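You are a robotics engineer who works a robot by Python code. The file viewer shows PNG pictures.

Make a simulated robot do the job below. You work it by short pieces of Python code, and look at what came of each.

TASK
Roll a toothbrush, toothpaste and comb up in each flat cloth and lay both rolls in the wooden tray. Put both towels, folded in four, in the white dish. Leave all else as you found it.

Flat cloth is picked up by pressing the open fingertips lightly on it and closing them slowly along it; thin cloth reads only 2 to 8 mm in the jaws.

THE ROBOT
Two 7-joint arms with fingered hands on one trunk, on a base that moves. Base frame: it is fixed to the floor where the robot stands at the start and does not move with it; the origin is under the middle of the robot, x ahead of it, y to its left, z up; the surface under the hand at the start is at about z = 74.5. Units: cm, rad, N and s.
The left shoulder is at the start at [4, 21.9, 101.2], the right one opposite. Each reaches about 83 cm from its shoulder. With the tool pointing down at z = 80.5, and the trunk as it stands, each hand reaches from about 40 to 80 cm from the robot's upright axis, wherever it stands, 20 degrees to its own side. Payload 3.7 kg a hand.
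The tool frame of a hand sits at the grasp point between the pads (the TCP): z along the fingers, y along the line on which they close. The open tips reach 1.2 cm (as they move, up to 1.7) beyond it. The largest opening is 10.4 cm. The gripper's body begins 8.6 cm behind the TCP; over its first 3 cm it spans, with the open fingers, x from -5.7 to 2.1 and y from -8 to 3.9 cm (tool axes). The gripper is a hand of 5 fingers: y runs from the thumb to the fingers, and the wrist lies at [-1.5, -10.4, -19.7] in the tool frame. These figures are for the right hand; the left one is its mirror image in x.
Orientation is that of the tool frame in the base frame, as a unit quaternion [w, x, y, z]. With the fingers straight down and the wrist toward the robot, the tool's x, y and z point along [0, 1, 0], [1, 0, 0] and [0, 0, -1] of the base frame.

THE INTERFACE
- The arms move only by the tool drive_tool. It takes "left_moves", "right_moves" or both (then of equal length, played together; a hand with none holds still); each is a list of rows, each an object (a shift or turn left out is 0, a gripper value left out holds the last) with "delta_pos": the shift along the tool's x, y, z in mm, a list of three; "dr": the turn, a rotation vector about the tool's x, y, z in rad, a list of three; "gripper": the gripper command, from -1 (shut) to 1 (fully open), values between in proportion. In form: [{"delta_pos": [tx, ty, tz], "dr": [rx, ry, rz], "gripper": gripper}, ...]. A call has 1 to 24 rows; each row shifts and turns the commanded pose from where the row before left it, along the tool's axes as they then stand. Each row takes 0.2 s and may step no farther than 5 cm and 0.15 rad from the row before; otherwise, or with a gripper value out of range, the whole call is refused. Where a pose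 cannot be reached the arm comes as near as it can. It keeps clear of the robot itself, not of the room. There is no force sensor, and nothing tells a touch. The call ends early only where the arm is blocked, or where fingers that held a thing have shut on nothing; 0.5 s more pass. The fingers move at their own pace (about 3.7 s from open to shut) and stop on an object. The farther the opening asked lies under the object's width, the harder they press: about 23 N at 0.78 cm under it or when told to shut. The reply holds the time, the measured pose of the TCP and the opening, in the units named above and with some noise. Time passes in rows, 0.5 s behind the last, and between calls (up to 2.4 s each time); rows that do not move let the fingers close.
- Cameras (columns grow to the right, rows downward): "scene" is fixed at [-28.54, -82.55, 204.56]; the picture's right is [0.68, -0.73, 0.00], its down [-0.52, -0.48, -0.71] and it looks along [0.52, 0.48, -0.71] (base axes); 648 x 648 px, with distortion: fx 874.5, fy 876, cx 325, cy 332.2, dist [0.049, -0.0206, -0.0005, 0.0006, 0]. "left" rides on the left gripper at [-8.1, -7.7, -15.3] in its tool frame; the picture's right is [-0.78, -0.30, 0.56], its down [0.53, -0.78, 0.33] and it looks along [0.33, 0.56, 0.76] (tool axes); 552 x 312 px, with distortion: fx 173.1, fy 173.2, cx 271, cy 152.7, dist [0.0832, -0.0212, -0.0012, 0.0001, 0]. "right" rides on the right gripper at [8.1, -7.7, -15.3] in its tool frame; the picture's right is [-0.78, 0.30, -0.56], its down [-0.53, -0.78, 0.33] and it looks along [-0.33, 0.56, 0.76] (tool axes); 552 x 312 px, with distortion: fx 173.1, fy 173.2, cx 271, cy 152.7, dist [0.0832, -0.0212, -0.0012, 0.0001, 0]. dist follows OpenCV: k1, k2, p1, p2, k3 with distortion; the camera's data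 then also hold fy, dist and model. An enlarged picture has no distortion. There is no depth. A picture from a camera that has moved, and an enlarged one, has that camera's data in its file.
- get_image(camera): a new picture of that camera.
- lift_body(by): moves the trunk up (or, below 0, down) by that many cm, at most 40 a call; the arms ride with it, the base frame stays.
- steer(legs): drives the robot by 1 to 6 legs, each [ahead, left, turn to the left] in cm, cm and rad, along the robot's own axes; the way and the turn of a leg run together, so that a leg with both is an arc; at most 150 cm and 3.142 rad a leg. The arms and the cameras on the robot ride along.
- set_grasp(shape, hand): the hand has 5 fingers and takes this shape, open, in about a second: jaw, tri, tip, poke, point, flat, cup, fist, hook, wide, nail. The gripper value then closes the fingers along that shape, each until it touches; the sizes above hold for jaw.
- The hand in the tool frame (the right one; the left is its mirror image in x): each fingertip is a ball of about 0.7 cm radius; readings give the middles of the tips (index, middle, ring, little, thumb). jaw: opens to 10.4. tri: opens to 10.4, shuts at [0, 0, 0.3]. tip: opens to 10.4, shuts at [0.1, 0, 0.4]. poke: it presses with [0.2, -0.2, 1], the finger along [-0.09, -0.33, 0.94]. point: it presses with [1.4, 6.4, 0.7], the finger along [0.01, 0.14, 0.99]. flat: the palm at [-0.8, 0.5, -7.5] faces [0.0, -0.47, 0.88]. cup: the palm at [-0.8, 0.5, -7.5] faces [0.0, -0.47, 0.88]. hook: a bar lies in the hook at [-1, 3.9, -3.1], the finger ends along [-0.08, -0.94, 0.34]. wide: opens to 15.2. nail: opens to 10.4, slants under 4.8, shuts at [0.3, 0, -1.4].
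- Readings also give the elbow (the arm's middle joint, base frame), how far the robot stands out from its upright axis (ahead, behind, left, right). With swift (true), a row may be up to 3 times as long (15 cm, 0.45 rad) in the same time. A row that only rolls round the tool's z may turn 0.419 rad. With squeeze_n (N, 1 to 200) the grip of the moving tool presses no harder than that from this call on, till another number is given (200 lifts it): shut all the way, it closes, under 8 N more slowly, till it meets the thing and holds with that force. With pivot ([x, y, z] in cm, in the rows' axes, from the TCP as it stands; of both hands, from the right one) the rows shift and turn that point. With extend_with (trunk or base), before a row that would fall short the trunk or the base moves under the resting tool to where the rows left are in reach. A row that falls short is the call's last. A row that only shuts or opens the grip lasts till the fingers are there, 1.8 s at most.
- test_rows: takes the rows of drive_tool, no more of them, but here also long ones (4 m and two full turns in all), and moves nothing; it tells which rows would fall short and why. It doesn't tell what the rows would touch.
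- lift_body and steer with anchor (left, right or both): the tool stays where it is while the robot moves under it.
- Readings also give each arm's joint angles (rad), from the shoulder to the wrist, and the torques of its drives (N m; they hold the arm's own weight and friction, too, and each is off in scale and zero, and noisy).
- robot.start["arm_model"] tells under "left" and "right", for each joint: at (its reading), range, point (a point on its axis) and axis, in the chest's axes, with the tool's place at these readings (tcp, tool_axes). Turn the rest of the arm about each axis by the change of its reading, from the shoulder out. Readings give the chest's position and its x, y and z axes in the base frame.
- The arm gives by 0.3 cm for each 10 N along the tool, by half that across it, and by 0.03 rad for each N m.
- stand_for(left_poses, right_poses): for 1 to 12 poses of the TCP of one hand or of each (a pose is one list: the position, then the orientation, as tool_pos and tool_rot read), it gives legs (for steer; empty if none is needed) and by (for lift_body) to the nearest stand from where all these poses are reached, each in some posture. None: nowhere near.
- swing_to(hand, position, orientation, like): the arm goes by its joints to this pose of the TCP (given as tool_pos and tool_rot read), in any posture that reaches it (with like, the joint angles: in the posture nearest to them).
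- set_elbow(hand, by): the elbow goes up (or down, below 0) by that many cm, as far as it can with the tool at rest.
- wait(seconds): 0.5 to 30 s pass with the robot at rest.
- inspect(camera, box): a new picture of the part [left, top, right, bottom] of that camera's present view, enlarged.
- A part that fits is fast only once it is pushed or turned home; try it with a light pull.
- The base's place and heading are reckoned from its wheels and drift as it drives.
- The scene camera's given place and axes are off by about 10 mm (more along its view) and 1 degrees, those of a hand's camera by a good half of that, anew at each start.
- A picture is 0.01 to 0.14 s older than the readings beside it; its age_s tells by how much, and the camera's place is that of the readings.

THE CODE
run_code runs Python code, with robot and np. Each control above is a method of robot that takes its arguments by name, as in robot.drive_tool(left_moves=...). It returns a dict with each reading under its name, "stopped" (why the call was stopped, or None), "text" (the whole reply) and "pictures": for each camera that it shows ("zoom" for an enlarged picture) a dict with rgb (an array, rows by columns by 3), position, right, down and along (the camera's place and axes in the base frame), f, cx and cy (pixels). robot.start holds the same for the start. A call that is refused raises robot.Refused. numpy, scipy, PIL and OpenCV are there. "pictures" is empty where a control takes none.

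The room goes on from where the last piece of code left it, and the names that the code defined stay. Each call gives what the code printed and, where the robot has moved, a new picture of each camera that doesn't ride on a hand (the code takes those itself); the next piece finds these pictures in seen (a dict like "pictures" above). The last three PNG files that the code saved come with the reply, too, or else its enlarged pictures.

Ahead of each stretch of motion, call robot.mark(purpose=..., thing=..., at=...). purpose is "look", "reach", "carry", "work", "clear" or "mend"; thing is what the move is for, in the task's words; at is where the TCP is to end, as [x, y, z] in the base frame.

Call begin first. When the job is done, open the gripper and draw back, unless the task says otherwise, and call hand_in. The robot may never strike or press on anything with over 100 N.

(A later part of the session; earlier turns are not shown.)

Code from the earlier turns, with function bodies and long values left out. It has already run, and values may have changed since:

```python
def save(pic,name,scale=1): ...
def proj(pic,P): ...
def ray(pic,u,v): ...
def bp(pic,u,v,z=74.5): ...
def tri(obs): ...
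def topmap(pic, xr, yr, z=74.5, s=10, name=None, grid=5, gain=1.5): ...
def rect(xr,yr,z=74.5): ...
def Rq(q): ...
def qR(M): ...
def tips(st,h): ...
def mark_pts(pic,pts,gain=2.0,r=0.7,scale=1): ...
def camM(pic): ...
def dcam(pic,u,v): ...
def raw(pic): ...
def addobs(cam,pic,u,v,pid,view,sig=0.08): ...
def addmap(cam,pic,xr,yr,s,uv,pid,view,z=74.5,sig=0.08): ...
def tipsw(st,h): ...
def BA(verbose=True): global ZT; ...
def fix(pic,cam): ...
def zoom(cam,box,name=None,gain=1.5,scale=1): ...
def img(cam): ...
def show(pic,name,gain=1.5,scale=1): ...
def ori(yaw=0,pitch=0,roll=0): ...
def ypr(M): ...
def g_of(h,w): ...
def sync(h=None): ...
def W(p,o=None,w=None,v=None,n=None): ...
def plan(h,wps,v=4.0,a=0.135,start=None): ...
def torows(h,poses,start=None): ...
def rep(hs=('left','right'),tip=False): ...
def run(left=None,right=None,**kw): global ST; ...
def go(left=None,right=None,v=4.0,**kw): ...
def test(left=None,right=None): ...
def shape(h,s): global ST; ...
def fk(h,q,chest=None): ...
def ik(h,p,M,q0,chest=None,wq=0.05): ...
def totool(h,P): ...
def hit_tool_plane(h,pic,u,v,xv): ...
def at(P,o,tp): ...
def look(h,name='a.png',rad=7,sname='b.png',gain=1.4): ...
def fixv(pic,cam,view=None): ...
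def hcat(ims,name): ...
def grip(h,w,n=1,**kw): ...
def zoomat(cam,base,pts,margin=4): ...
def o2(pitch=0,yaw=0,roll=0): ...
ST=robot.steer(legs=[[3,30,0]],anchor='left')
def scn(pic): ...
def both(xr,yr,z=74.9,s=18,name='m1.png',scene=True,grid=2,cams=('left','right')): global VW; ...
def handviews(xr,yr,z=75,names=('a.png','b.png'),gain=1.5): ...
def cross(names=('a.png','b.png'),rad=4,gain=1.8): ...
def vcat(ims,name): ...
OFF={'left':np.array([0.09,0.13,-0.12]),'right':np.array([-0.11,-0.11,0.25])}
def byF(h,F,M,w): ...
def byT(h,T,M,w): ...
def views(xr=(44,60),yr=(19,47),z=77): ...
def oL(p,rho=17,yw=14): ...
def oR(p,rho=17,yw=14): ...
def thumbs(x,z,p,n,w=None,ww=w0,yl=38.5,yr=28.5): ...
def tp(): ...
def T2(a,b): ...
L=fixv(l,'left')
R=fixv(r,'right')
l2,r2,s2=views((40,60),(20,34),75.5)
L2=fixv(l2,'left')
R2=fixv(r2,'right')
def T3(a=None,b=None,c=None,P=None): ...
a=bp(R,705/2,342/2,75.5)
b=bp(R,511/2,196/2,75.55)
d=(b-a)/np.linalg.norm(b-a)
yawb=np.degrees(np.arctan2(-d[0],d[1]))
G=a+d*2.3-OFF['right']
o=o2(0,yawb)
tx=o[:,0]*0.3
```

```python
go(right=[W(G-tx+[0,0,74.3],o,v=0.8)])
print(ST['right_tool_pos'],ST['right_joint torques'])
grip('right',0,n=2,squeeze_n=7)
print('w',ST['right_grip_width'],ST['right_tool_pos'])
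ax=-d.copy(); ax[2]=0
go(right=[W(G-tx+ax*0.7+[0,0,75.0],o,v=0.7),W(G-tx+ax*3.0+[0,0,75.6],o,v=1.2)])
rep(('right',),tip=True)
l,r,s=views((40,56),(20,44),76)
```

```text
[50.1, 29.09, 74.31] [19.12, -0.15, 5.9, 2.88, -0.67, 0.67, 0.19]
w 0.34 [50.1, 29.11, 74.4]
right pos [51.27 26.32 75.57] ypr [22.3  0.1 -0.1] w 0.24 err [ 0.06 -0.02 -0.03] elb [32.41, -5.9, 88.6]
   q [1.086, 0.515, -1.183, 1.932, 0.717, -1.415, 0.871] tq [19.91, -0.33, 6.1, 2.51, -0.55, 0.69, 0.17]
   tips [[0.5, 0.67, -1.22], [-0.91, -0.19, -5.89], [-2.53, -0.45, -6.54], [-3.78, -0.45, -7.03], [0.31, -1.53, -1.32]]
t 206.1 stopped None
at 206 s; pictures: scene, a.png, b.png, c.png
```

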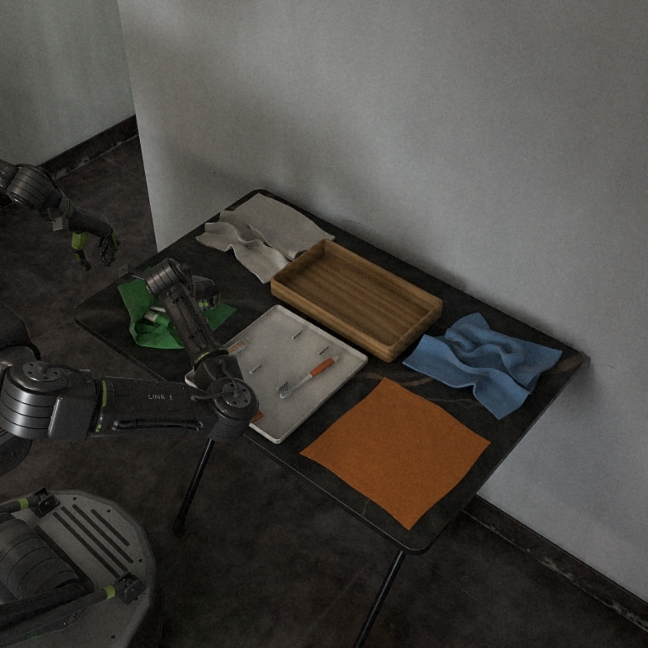

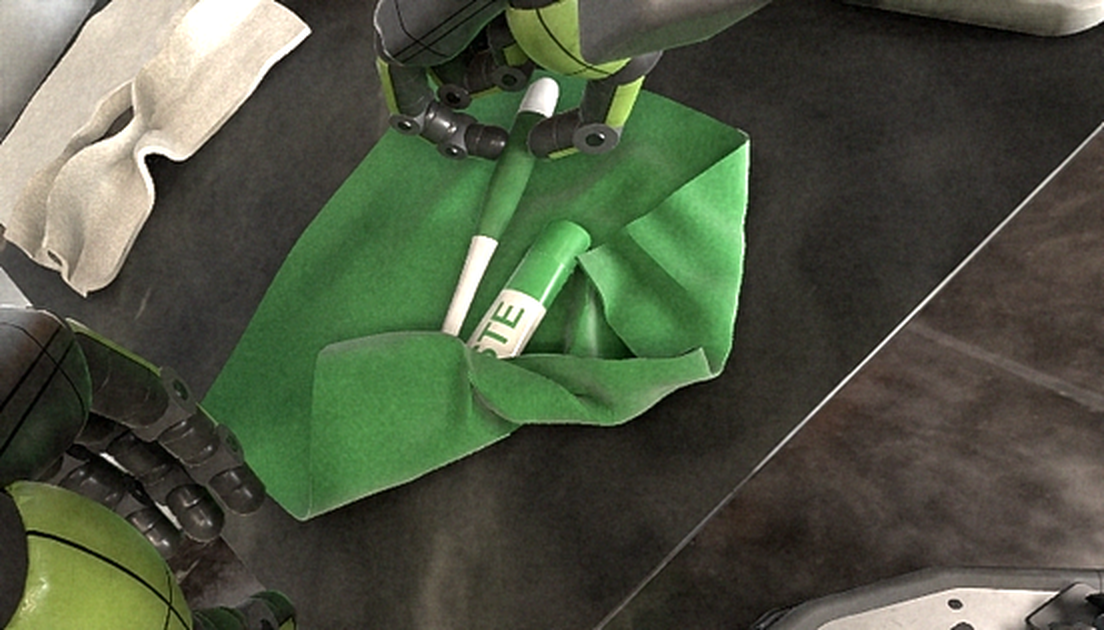

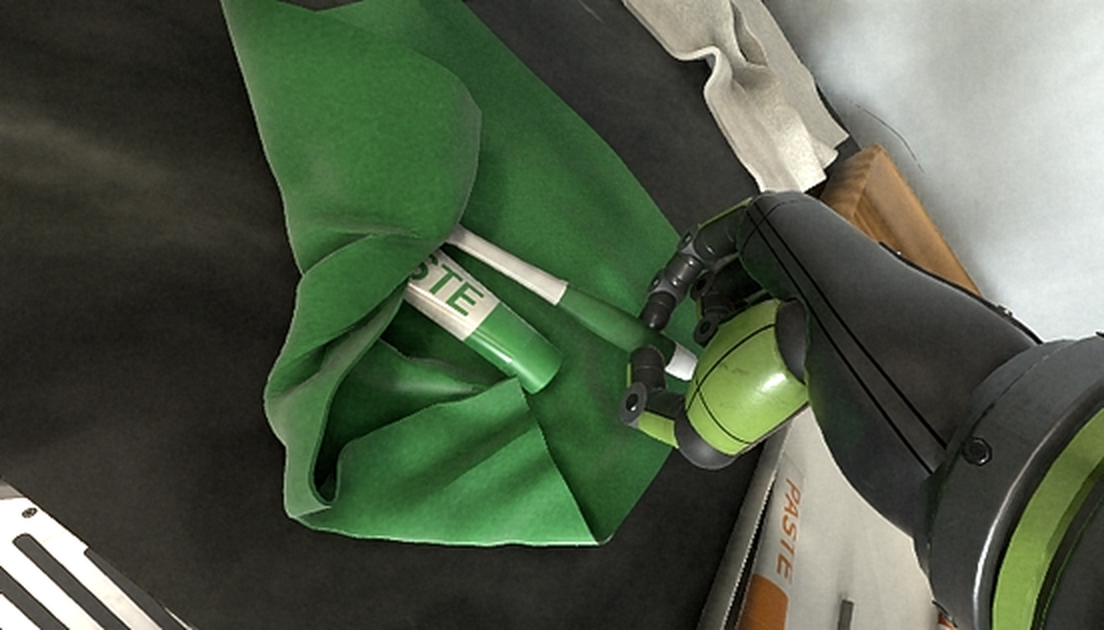

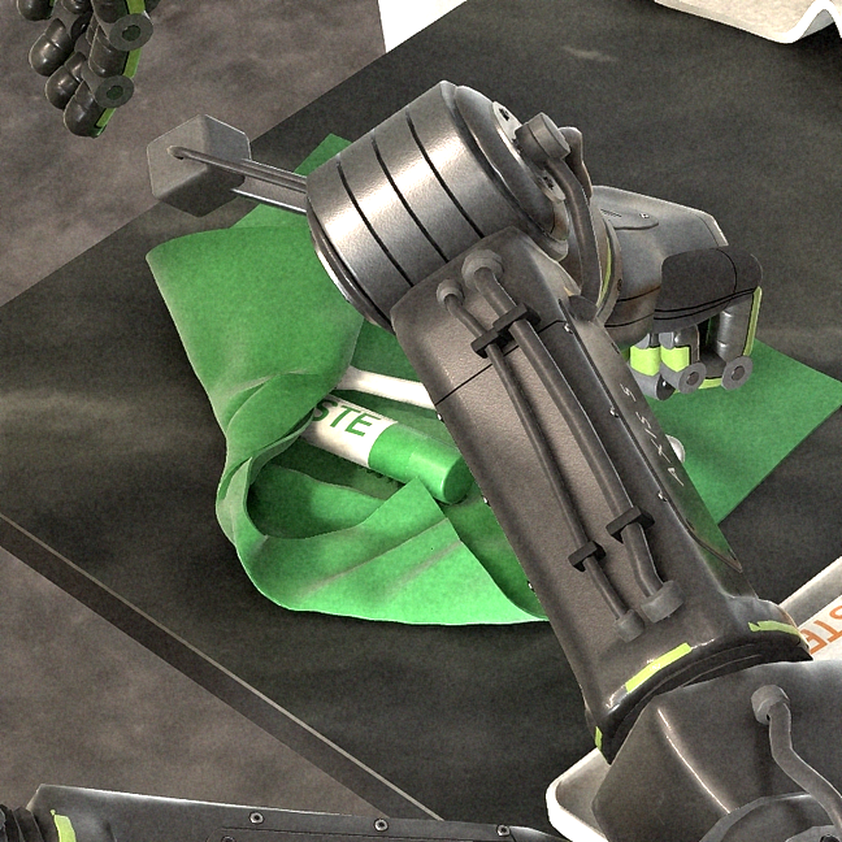

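```python
l,r,s=views((41,51),(31,41),77)
show(l,'a.png',1.9,2); show(r,'b.png',1.9,2); show(s,'c.png',2.4,1.3)
```

```text
at 206 s; pictures: a.png, b.png, c.png
```

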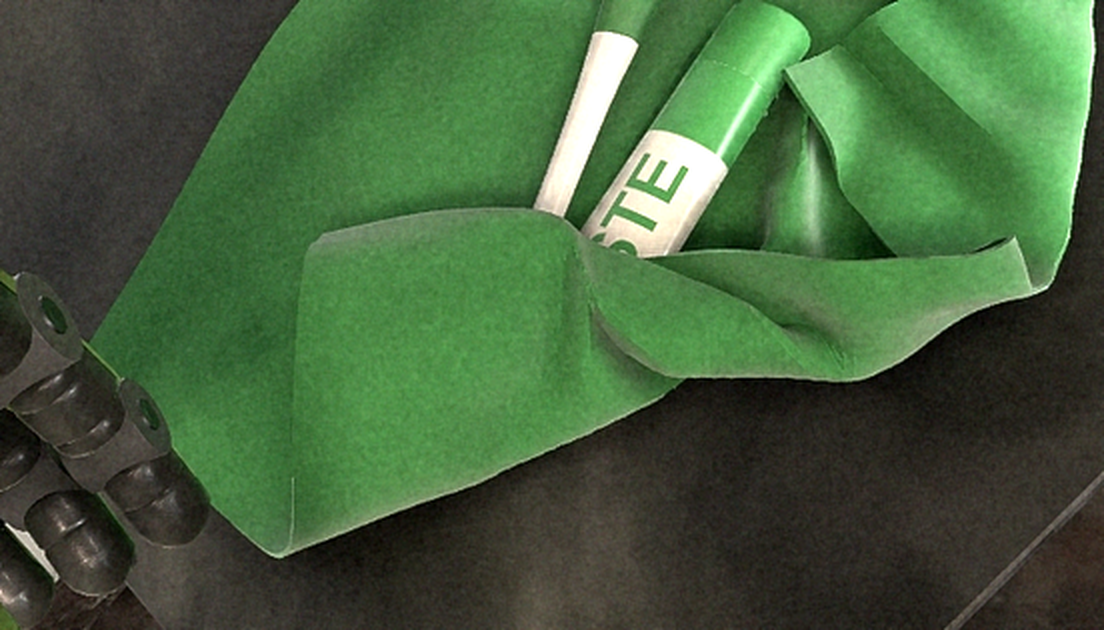

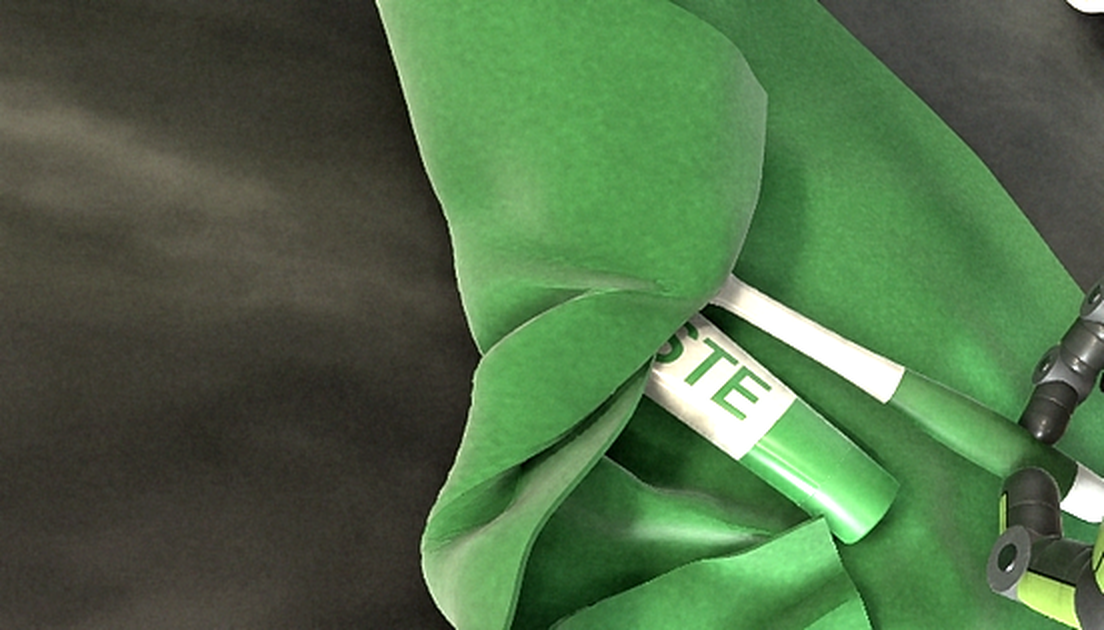

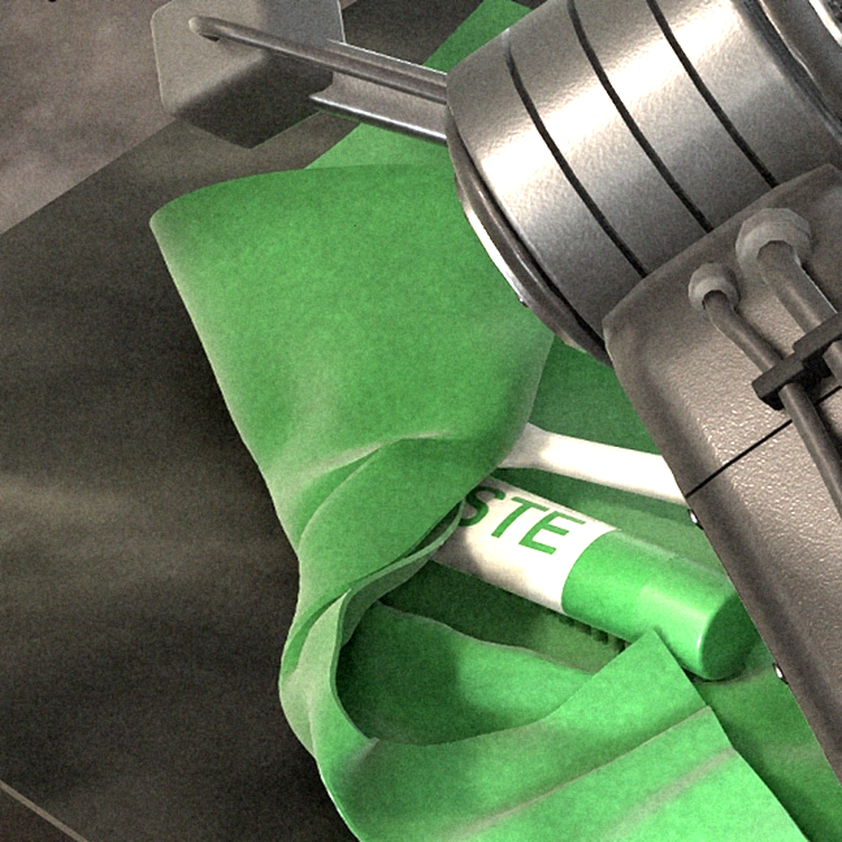

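```python
robot.mark(purpose='mend',thing='green cloth',at=[48.0,42.0,76.4])
ol=o2(0,-42)
test(left=[W((48,42.2,81),ol),W((48,42.2,76.4),ol)])
go(left=[W((47.5,42.5,81),ol),W((48,42.2,76.5),ol,v=1.5)])
rep()
l,r,s=views((40,56),(24,46),76)
```

```text
every row is in reach
left fingertips at the last pose, as now bent (base frame): [[49.0, 40.6, 76.0], [50.2, 41.7, 76.0], [51.3, 42.9, 76.4], [52.4, 43.9, 77.7], [46.5, 43.6, 76.1]]
left pos [48.04 42.29 76.5 ] ypr [-42.4   0.1   0.2] w 2.62 err [0.04 0.09 0.  ] elb [27.61, 75.91, 101.18]
   q [1.562, 0.916, -1.747, 2.059, 1.147, -0.836, 0.562] tq [14.1, -0.31, 6.87, -0.8, -0.27, 0.51, -0.05]
right pos [51.26 26.35 75.58] ypr [22.3  0.1 -0.1] w 0.24 err [ 0.05  0.01 -0.02] elb [32.19, -5.91, 88.8]
   q [1.077, 0.515, -1.189, 1.93, 0.707, -1.407, 0.874] tq [19.24, -0.56, 6.06, 2.74, -0.6, 0.63, 0.18]
t 209.0 stopped None
at 209 s; pictures: scene, a.png, b.png, c.png
```

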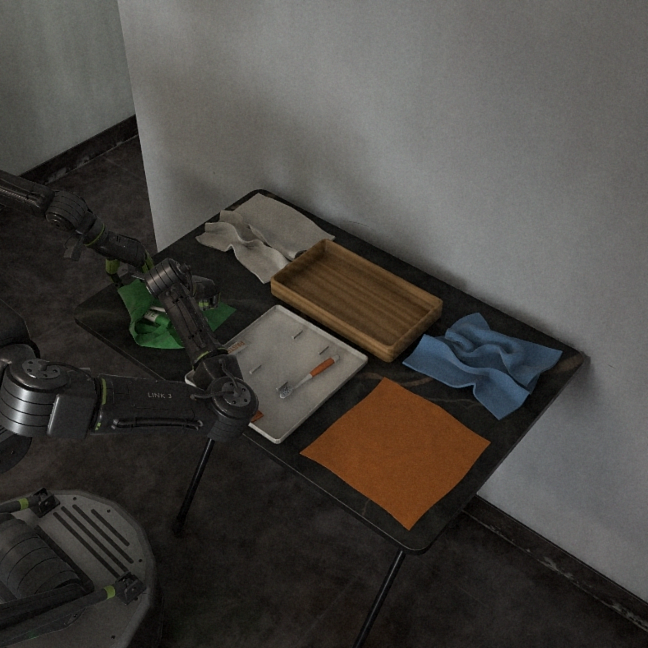

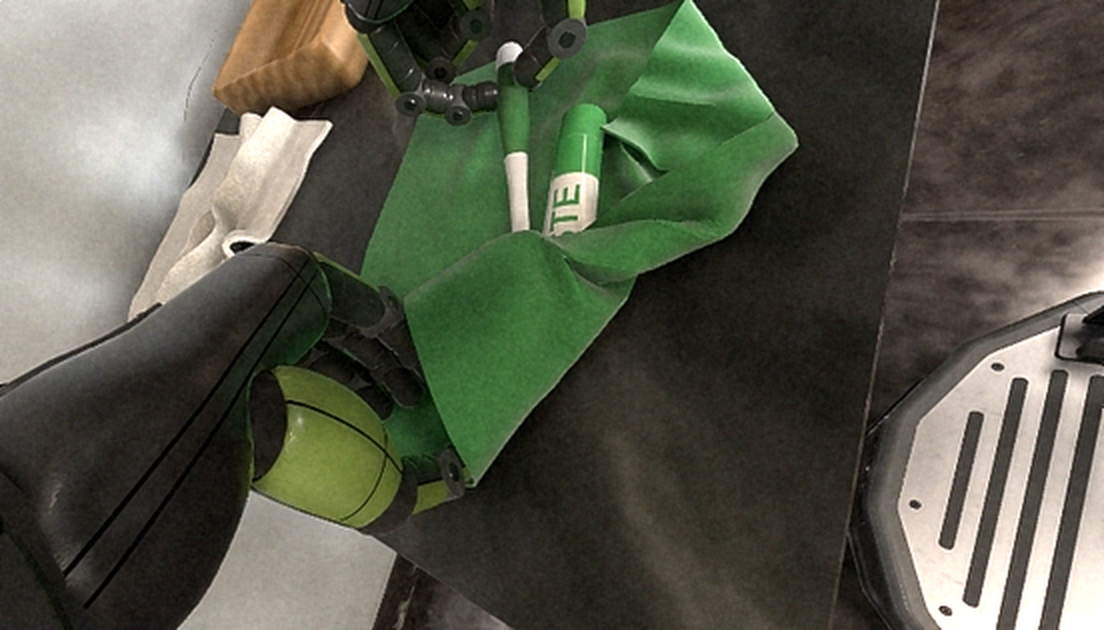

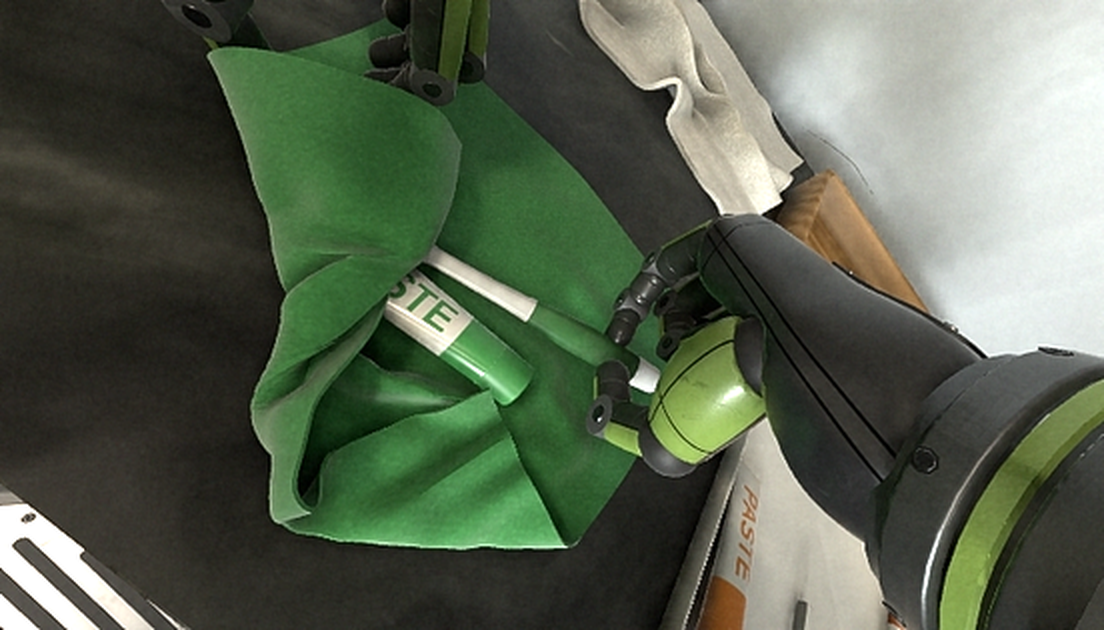

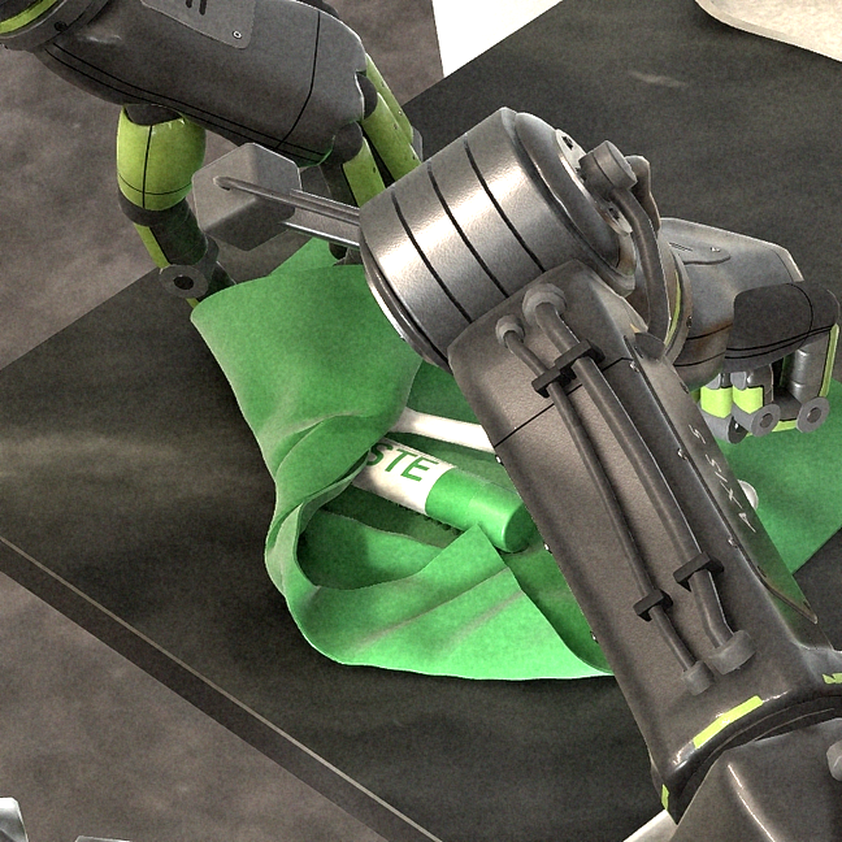

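```python
robot.mark(purpose='mend',thing='green toothbrush',at=list(G+ax*7+[0,0,75.8]))
go(left=[W((48,42.2,75.95),ol,n=1)],right=[W(None,n=1),W(G-tx+ax*7.0+[0.5,0,75.8],o,v=1.0)])
rep()
l,r,s=views((40,56),(20,46),76)
```

```text
left pos [48.03 42.25 76.09] ypr [-42.4  -0.    0.1] w 2.41 err [0.03 0.05 0.14] elb [27.6, 75.9, 101.01]
   q [1.552, 0.916, -1.751, 2.058, 1.133, -0.827, 0.565] tq [12.4, 0.72, 5.61, -0.38, -0.21, 0.3, -0.13]
right pos [53.23 22.62 75.87] ypr [22.3  0.2  0. ] w 0.24 err [-0.01 -0.02  0.07] elb [31.1, -8.3, 89.48]
   q [1.075, 0.6, -1.148, 1.897, 0.771, -1.34, 0.777] tq [18.79, 0.93, 6.2, 2.61, -0.62, 0.63, 0.19]
t 210.7 stopped None
at 214 s; pictures: scene, a.png, b.png, c.png
```

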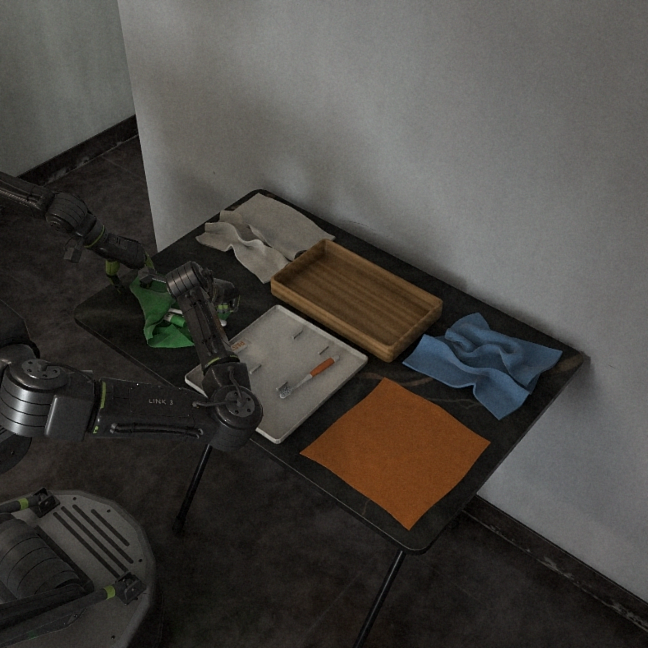

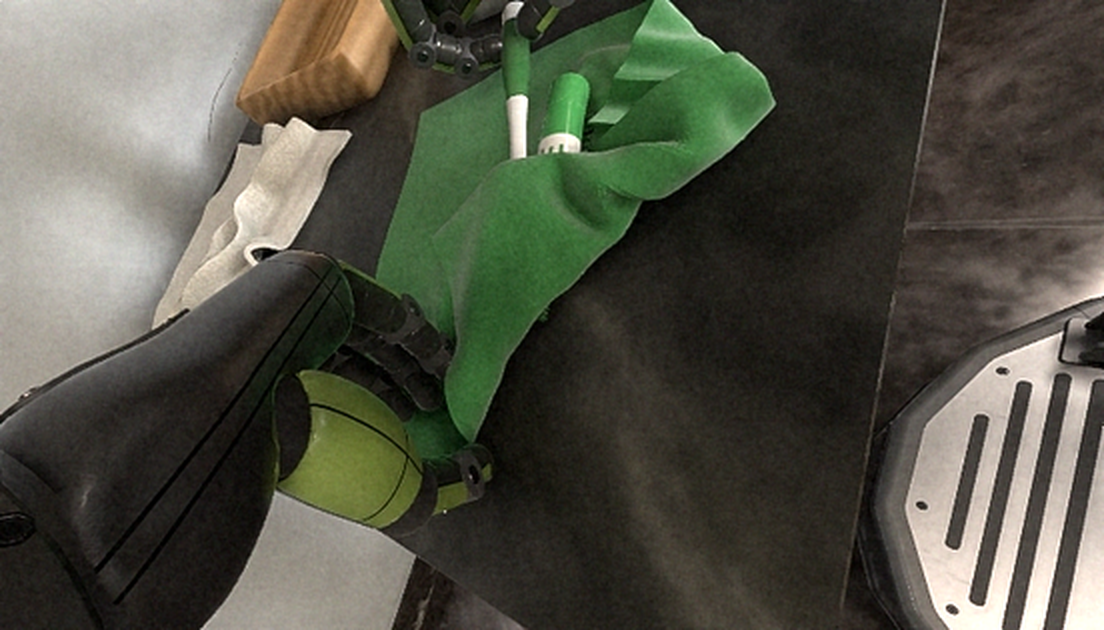

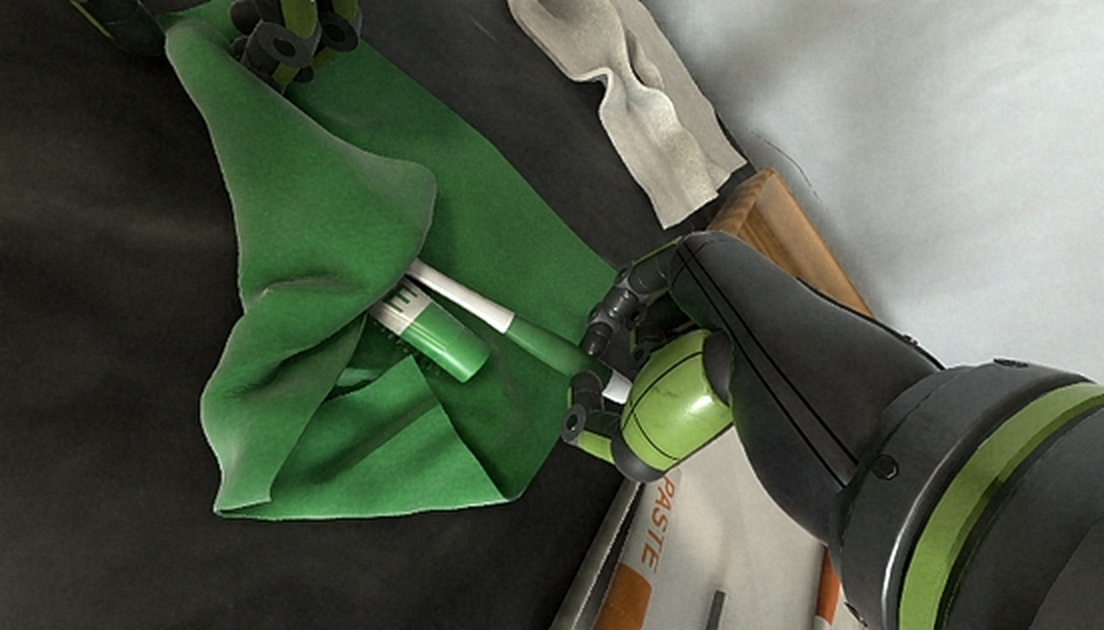

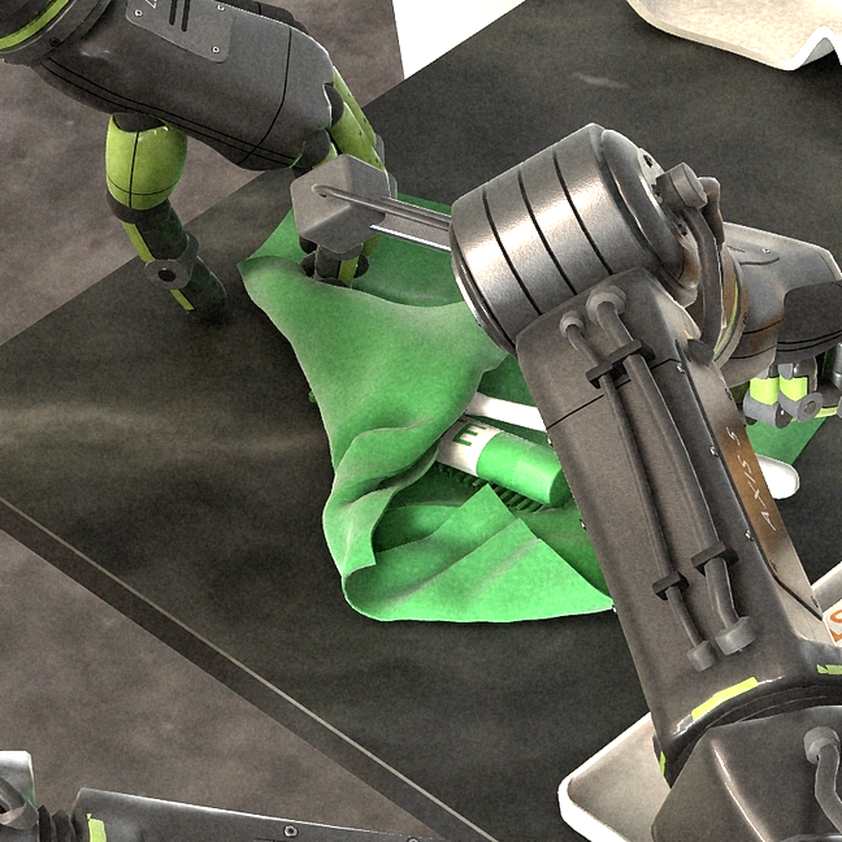

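```python
l,r,s=views((44,53),(26,36),76.5)
show(l,'a.png',2.2,2); show(r,'b.png',2.4,2); show(s,'c.png',2.6,1.3)
```

```text
at 214 s; pictures: a.png, b.png, c.png
```

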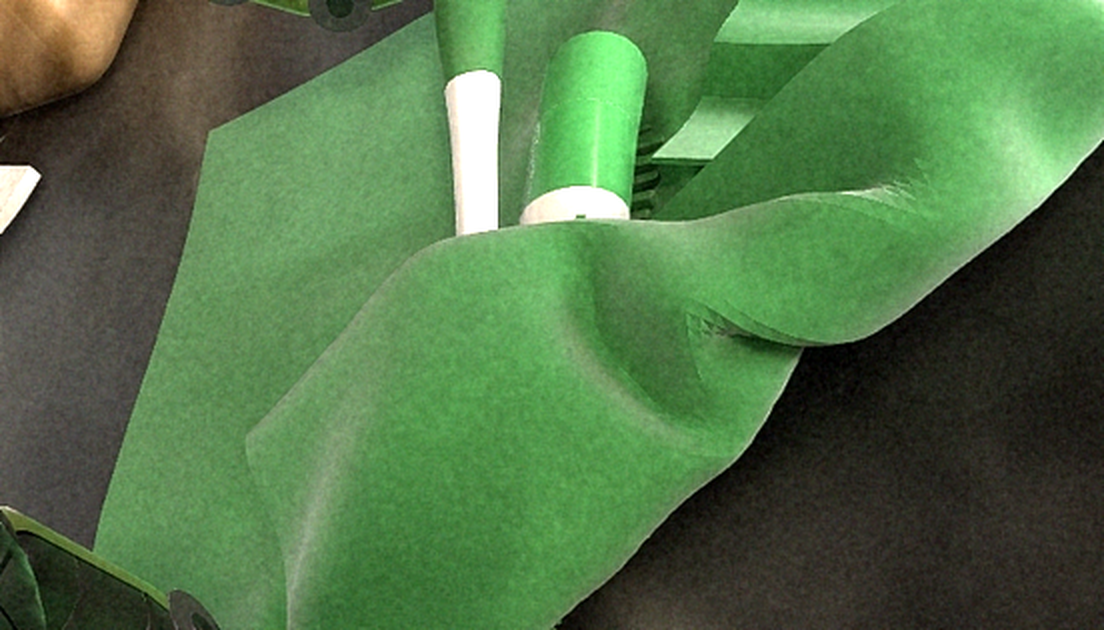

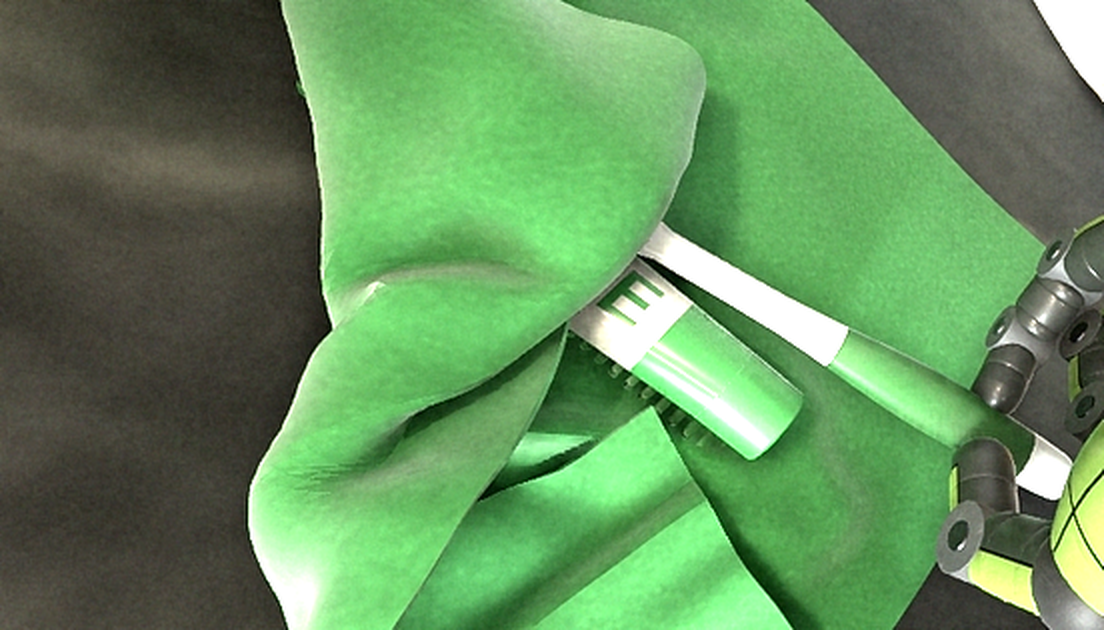

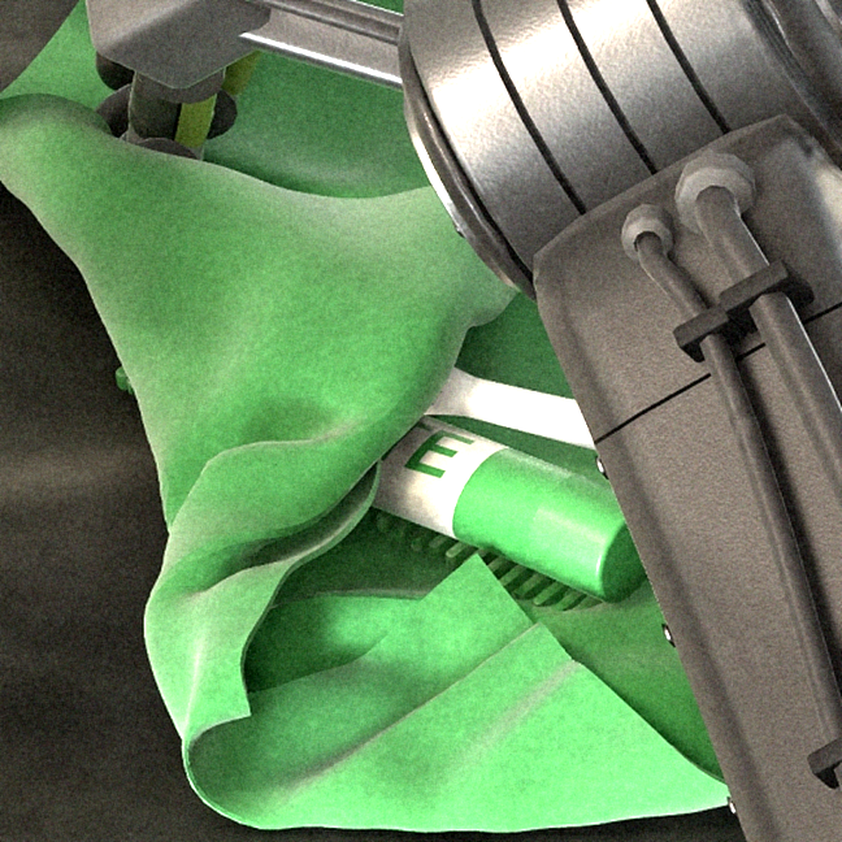

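```python
robot.mark(purpose='mend',thing='green toothbrush',at=[63.5,21.5,76.8])
wp=[W((58.5,21.5,76.5),o2(0,42),v=2),W((63.5,21.5,76.8),o2(0,60),v=2)]
test(right=wp)
go(right=wp)
rep()
l,r,s=views((40,64),(18,44),76)
```

```text
every row is in reach
right fingertips at the last pose, as now bent (base frame): [[63.4, 22.4, 78.0], [64.2, 20.9, 82.7], [65.5, 19.9, 83.4], [66.5, 19.2, 83.9], [62.5, 20.3, 78.1]]
left pos [48.04 42.15 76.14] ypr [-42.4  -0.3   0. ] w 2.66 err [ 0.04 -0.05  0.19] elb [27.6, 75.9, 101.01]
   q [1.552, 0.915, -1.749, 2.059, 1.129, -0.827, 0.569] tq [12.07, 1.04, 5.29, -0.63, -0.33, 0.04, -0.13]
right pos [63.53 21.62 76.86] ypr [59.8 -0.4  0.2] w 0.2 err [0.03 0.12 0.06] elb [34.8, -3.7, 92.4]
   q [1.218, 0.438, -1.073, 1.178, 1.417, -1.15, -0.456] tq [23.75, 2.48, 6.02, 2.68, -0.1, 0.8, 0.04]
t 215.8 stopped None
at 219 s; pictures: scene, a.png, b.png, c.png
```

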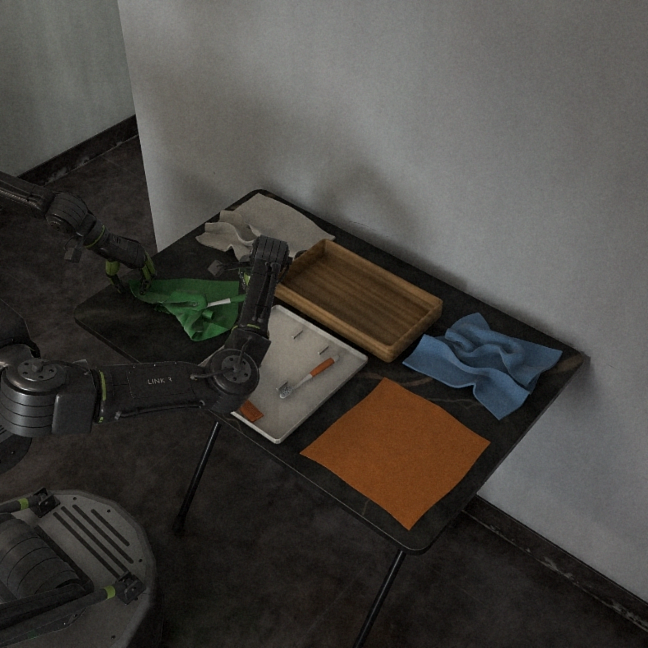

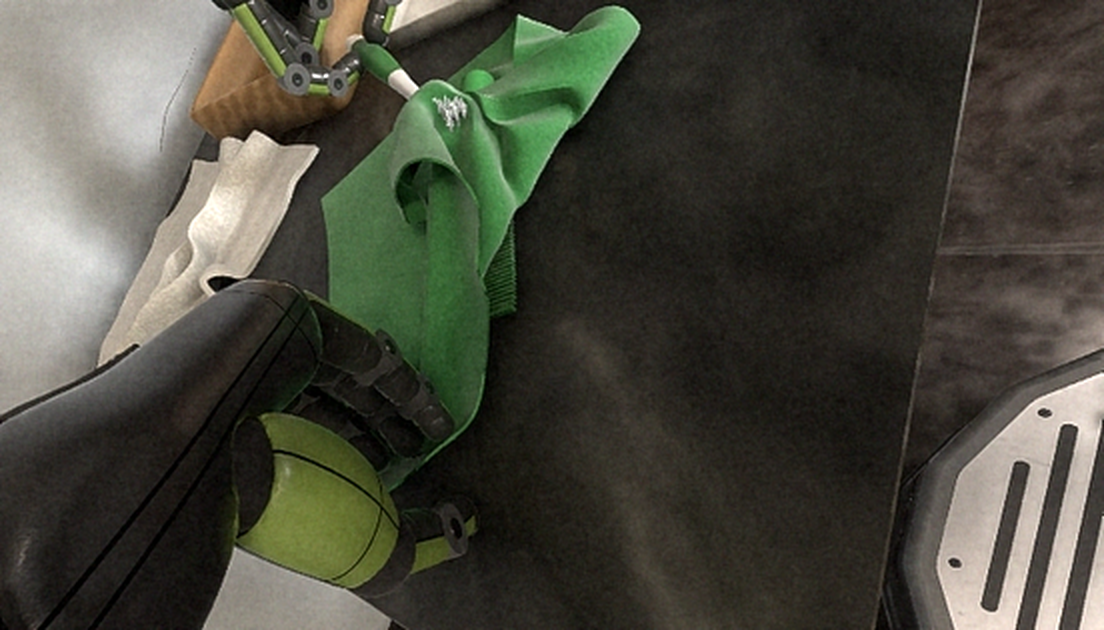

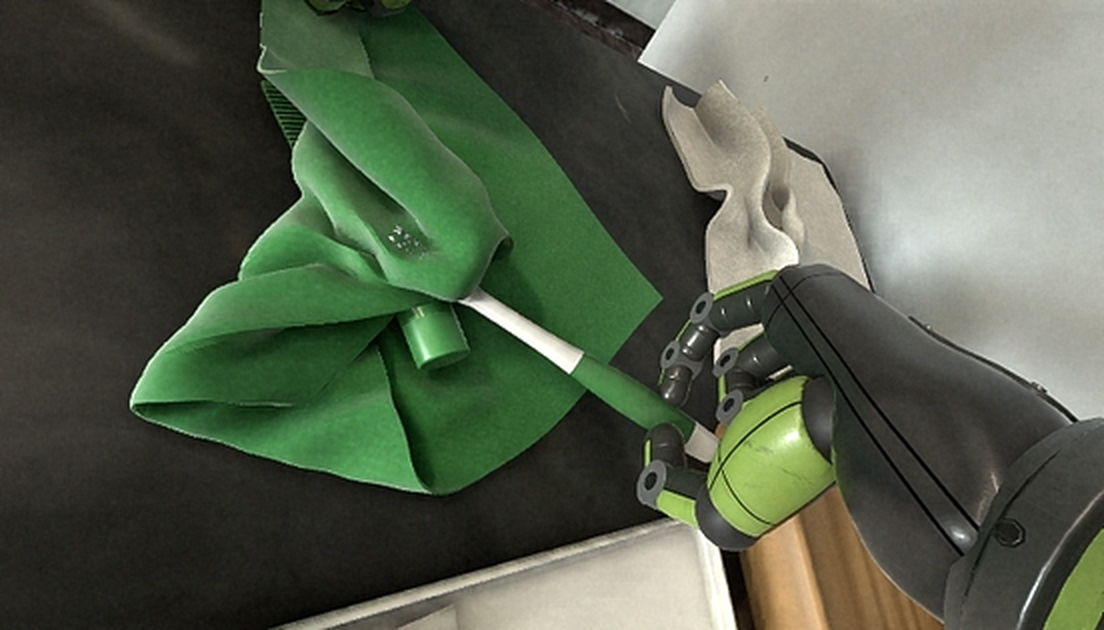

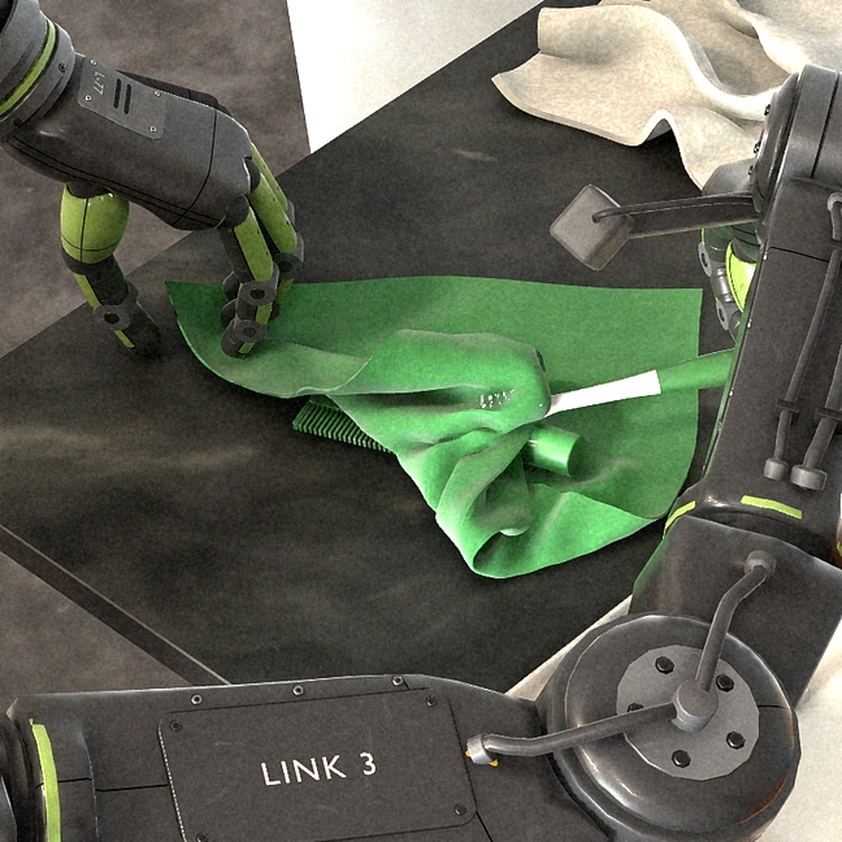

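```python
l,r,s=views((44,60),(22,42),76.5)
L2,R2,s2=fixv(l,'left'),fixv(r,'right'),s
show(l,'a.png',1.9,2); show(r,'b.png',1.9,2); show(s,'c.png',2.2,1.3)
```

```text
at 225 s; pictures: a.png, b.png, c.png
```

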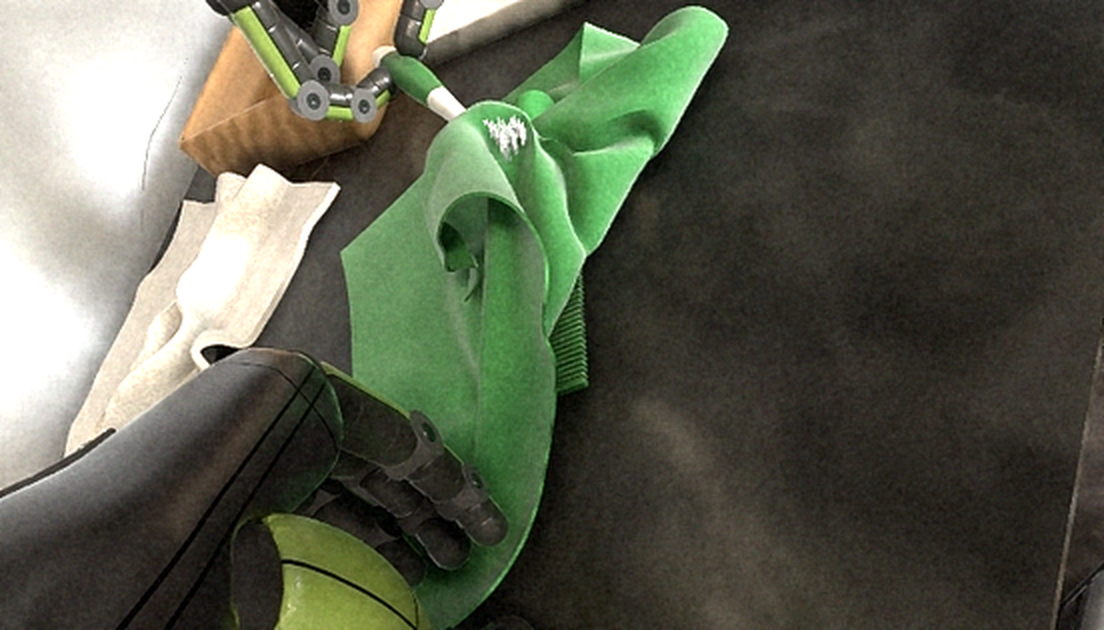

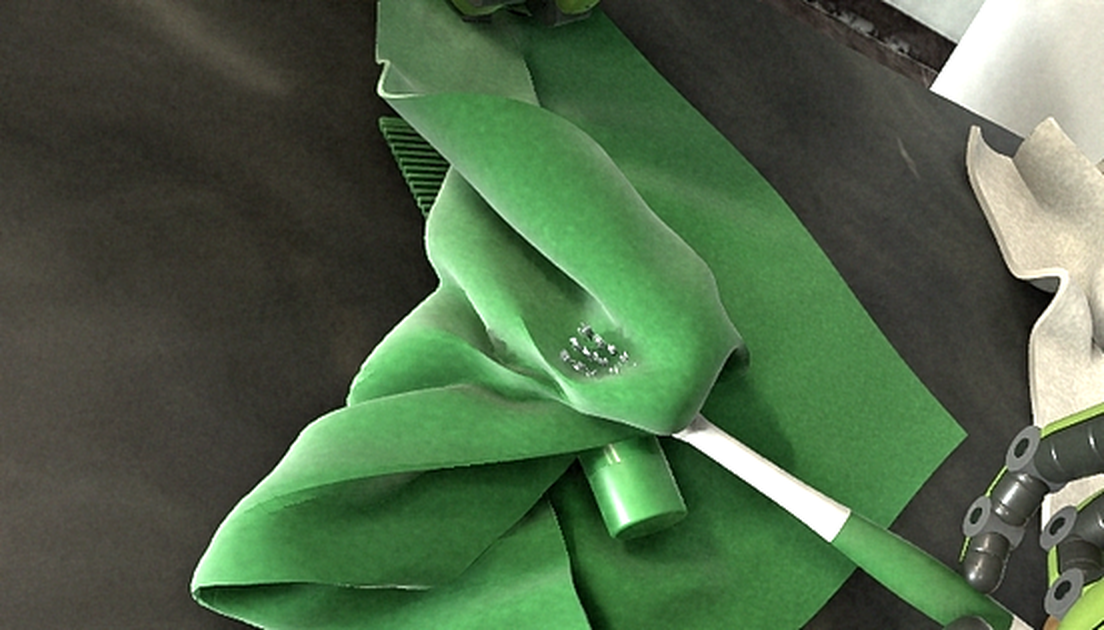

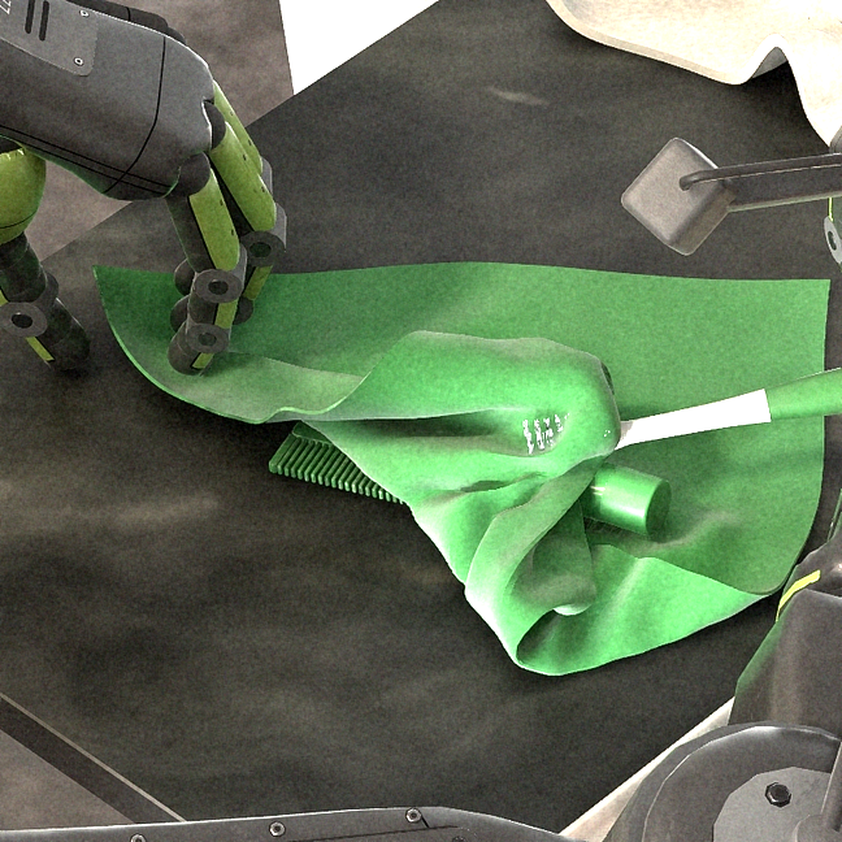

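```python
print('loop top',T3((485,193),(545,105),(415,331)))
print('bristles',T3((505,125),(595,352),(545,430)))
print('edge at neck',T3((480,103),(685,430),(618,445)))
print('comb left tooth end',T3((588,384),(380,119),(269,468)))
print('cap end',T3((533,92),(650,512),(660,485)))
print('far right corner',T3((342,252),(966,434),(829,281)))
print('far-left corner',bp(s2,93/1.3,266/1.3,75.0))
print('near fold',T3((720,20),(192,592),(530,668)))
both((38,64),(18,48),z=75.5,s=18,name='m1.png')
```

```text
loop top (array([51.18, 31.36, 80.51]), array([0.89, 0.56, 0.44]))
bristles (array([52.72, 26.97, 78.66]), array([0.1 , 0.31, 0.25]))
edge at neck (array([54.57, 25.41, 78.34]), array([0.27, 0.42, 0.61]))
comb left tooth end (array([47.72, 35.05, 75.2 ]), array([0.15, 0.33, 0.22]))
cap end (array([54.2 , 23.67, 77.13]), array([0.35, 0.42, 0.35]))
far right corner (array([66.38, 28.89, 74.92]), array([0.08, 0.37, 0.32]))
far-left corner [50.016 46.804 75.   ]
near fold (array([47.04, 21.8 , 76.12]), array([0.23, 0.56, 0.54]))
at 231 s; pictures: m1.png
```

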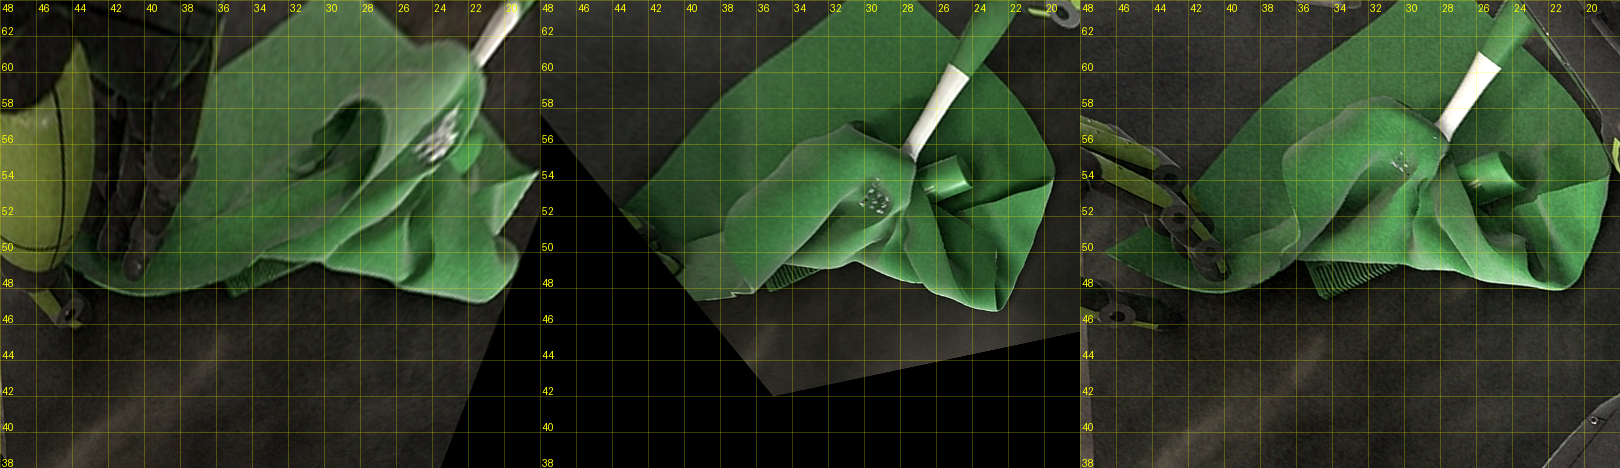

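```python
robot.mark(purpose='mend',thing='green cloth',at=[52.0,30.6,78.8])
ol=o2(0,-12)
wp=[W((48.3,42,79.5),o2(0,-38),w=5.6),W((51.0,35,84),o2(0,-22)),W((52.0,30.6,83),ol),W((52.0,30.6,79.0),ol,v=2)]
test(left=wp)
go(left=wp)
rep(('left',),tip=True)
l,r,s=views((44,60),(22,40),77.5)
```

```text
every row is in reach
left fingertips at the last pose, as now bent (base frame): [[53.7, 29.7, 78.6], [54.1, 31.3, 78.7], [54.5, 32.9, 79.0], [55.0, 34.4, 80.3], [49.9, 31.1, 78.7]]
left pos [51.97 30.57 78.94] ypr [-11.9  -0.1   0.3] w 5.54 err [-0.03 -0.03 -0.06] elb [36.6, 62.79, 102.39]
   q [1.606, 0.41, -1.705, 1.873, 0.922, -1.285, 1.386] tq [17.21, 0.23, 6.89, -0.76, -0.79, 0.06, -0.02]
   tips [[-0.63, 3.51, 0.42], [1.09, 3.55, 0.35], [2.68, 3.53, 0.01], [4.18, 3.71, -1.21], [0.02, -3.62, 0.3]]
t 233.3 stopped None
at 233 s; pictures: scene, a.png, b.png, c.png
```

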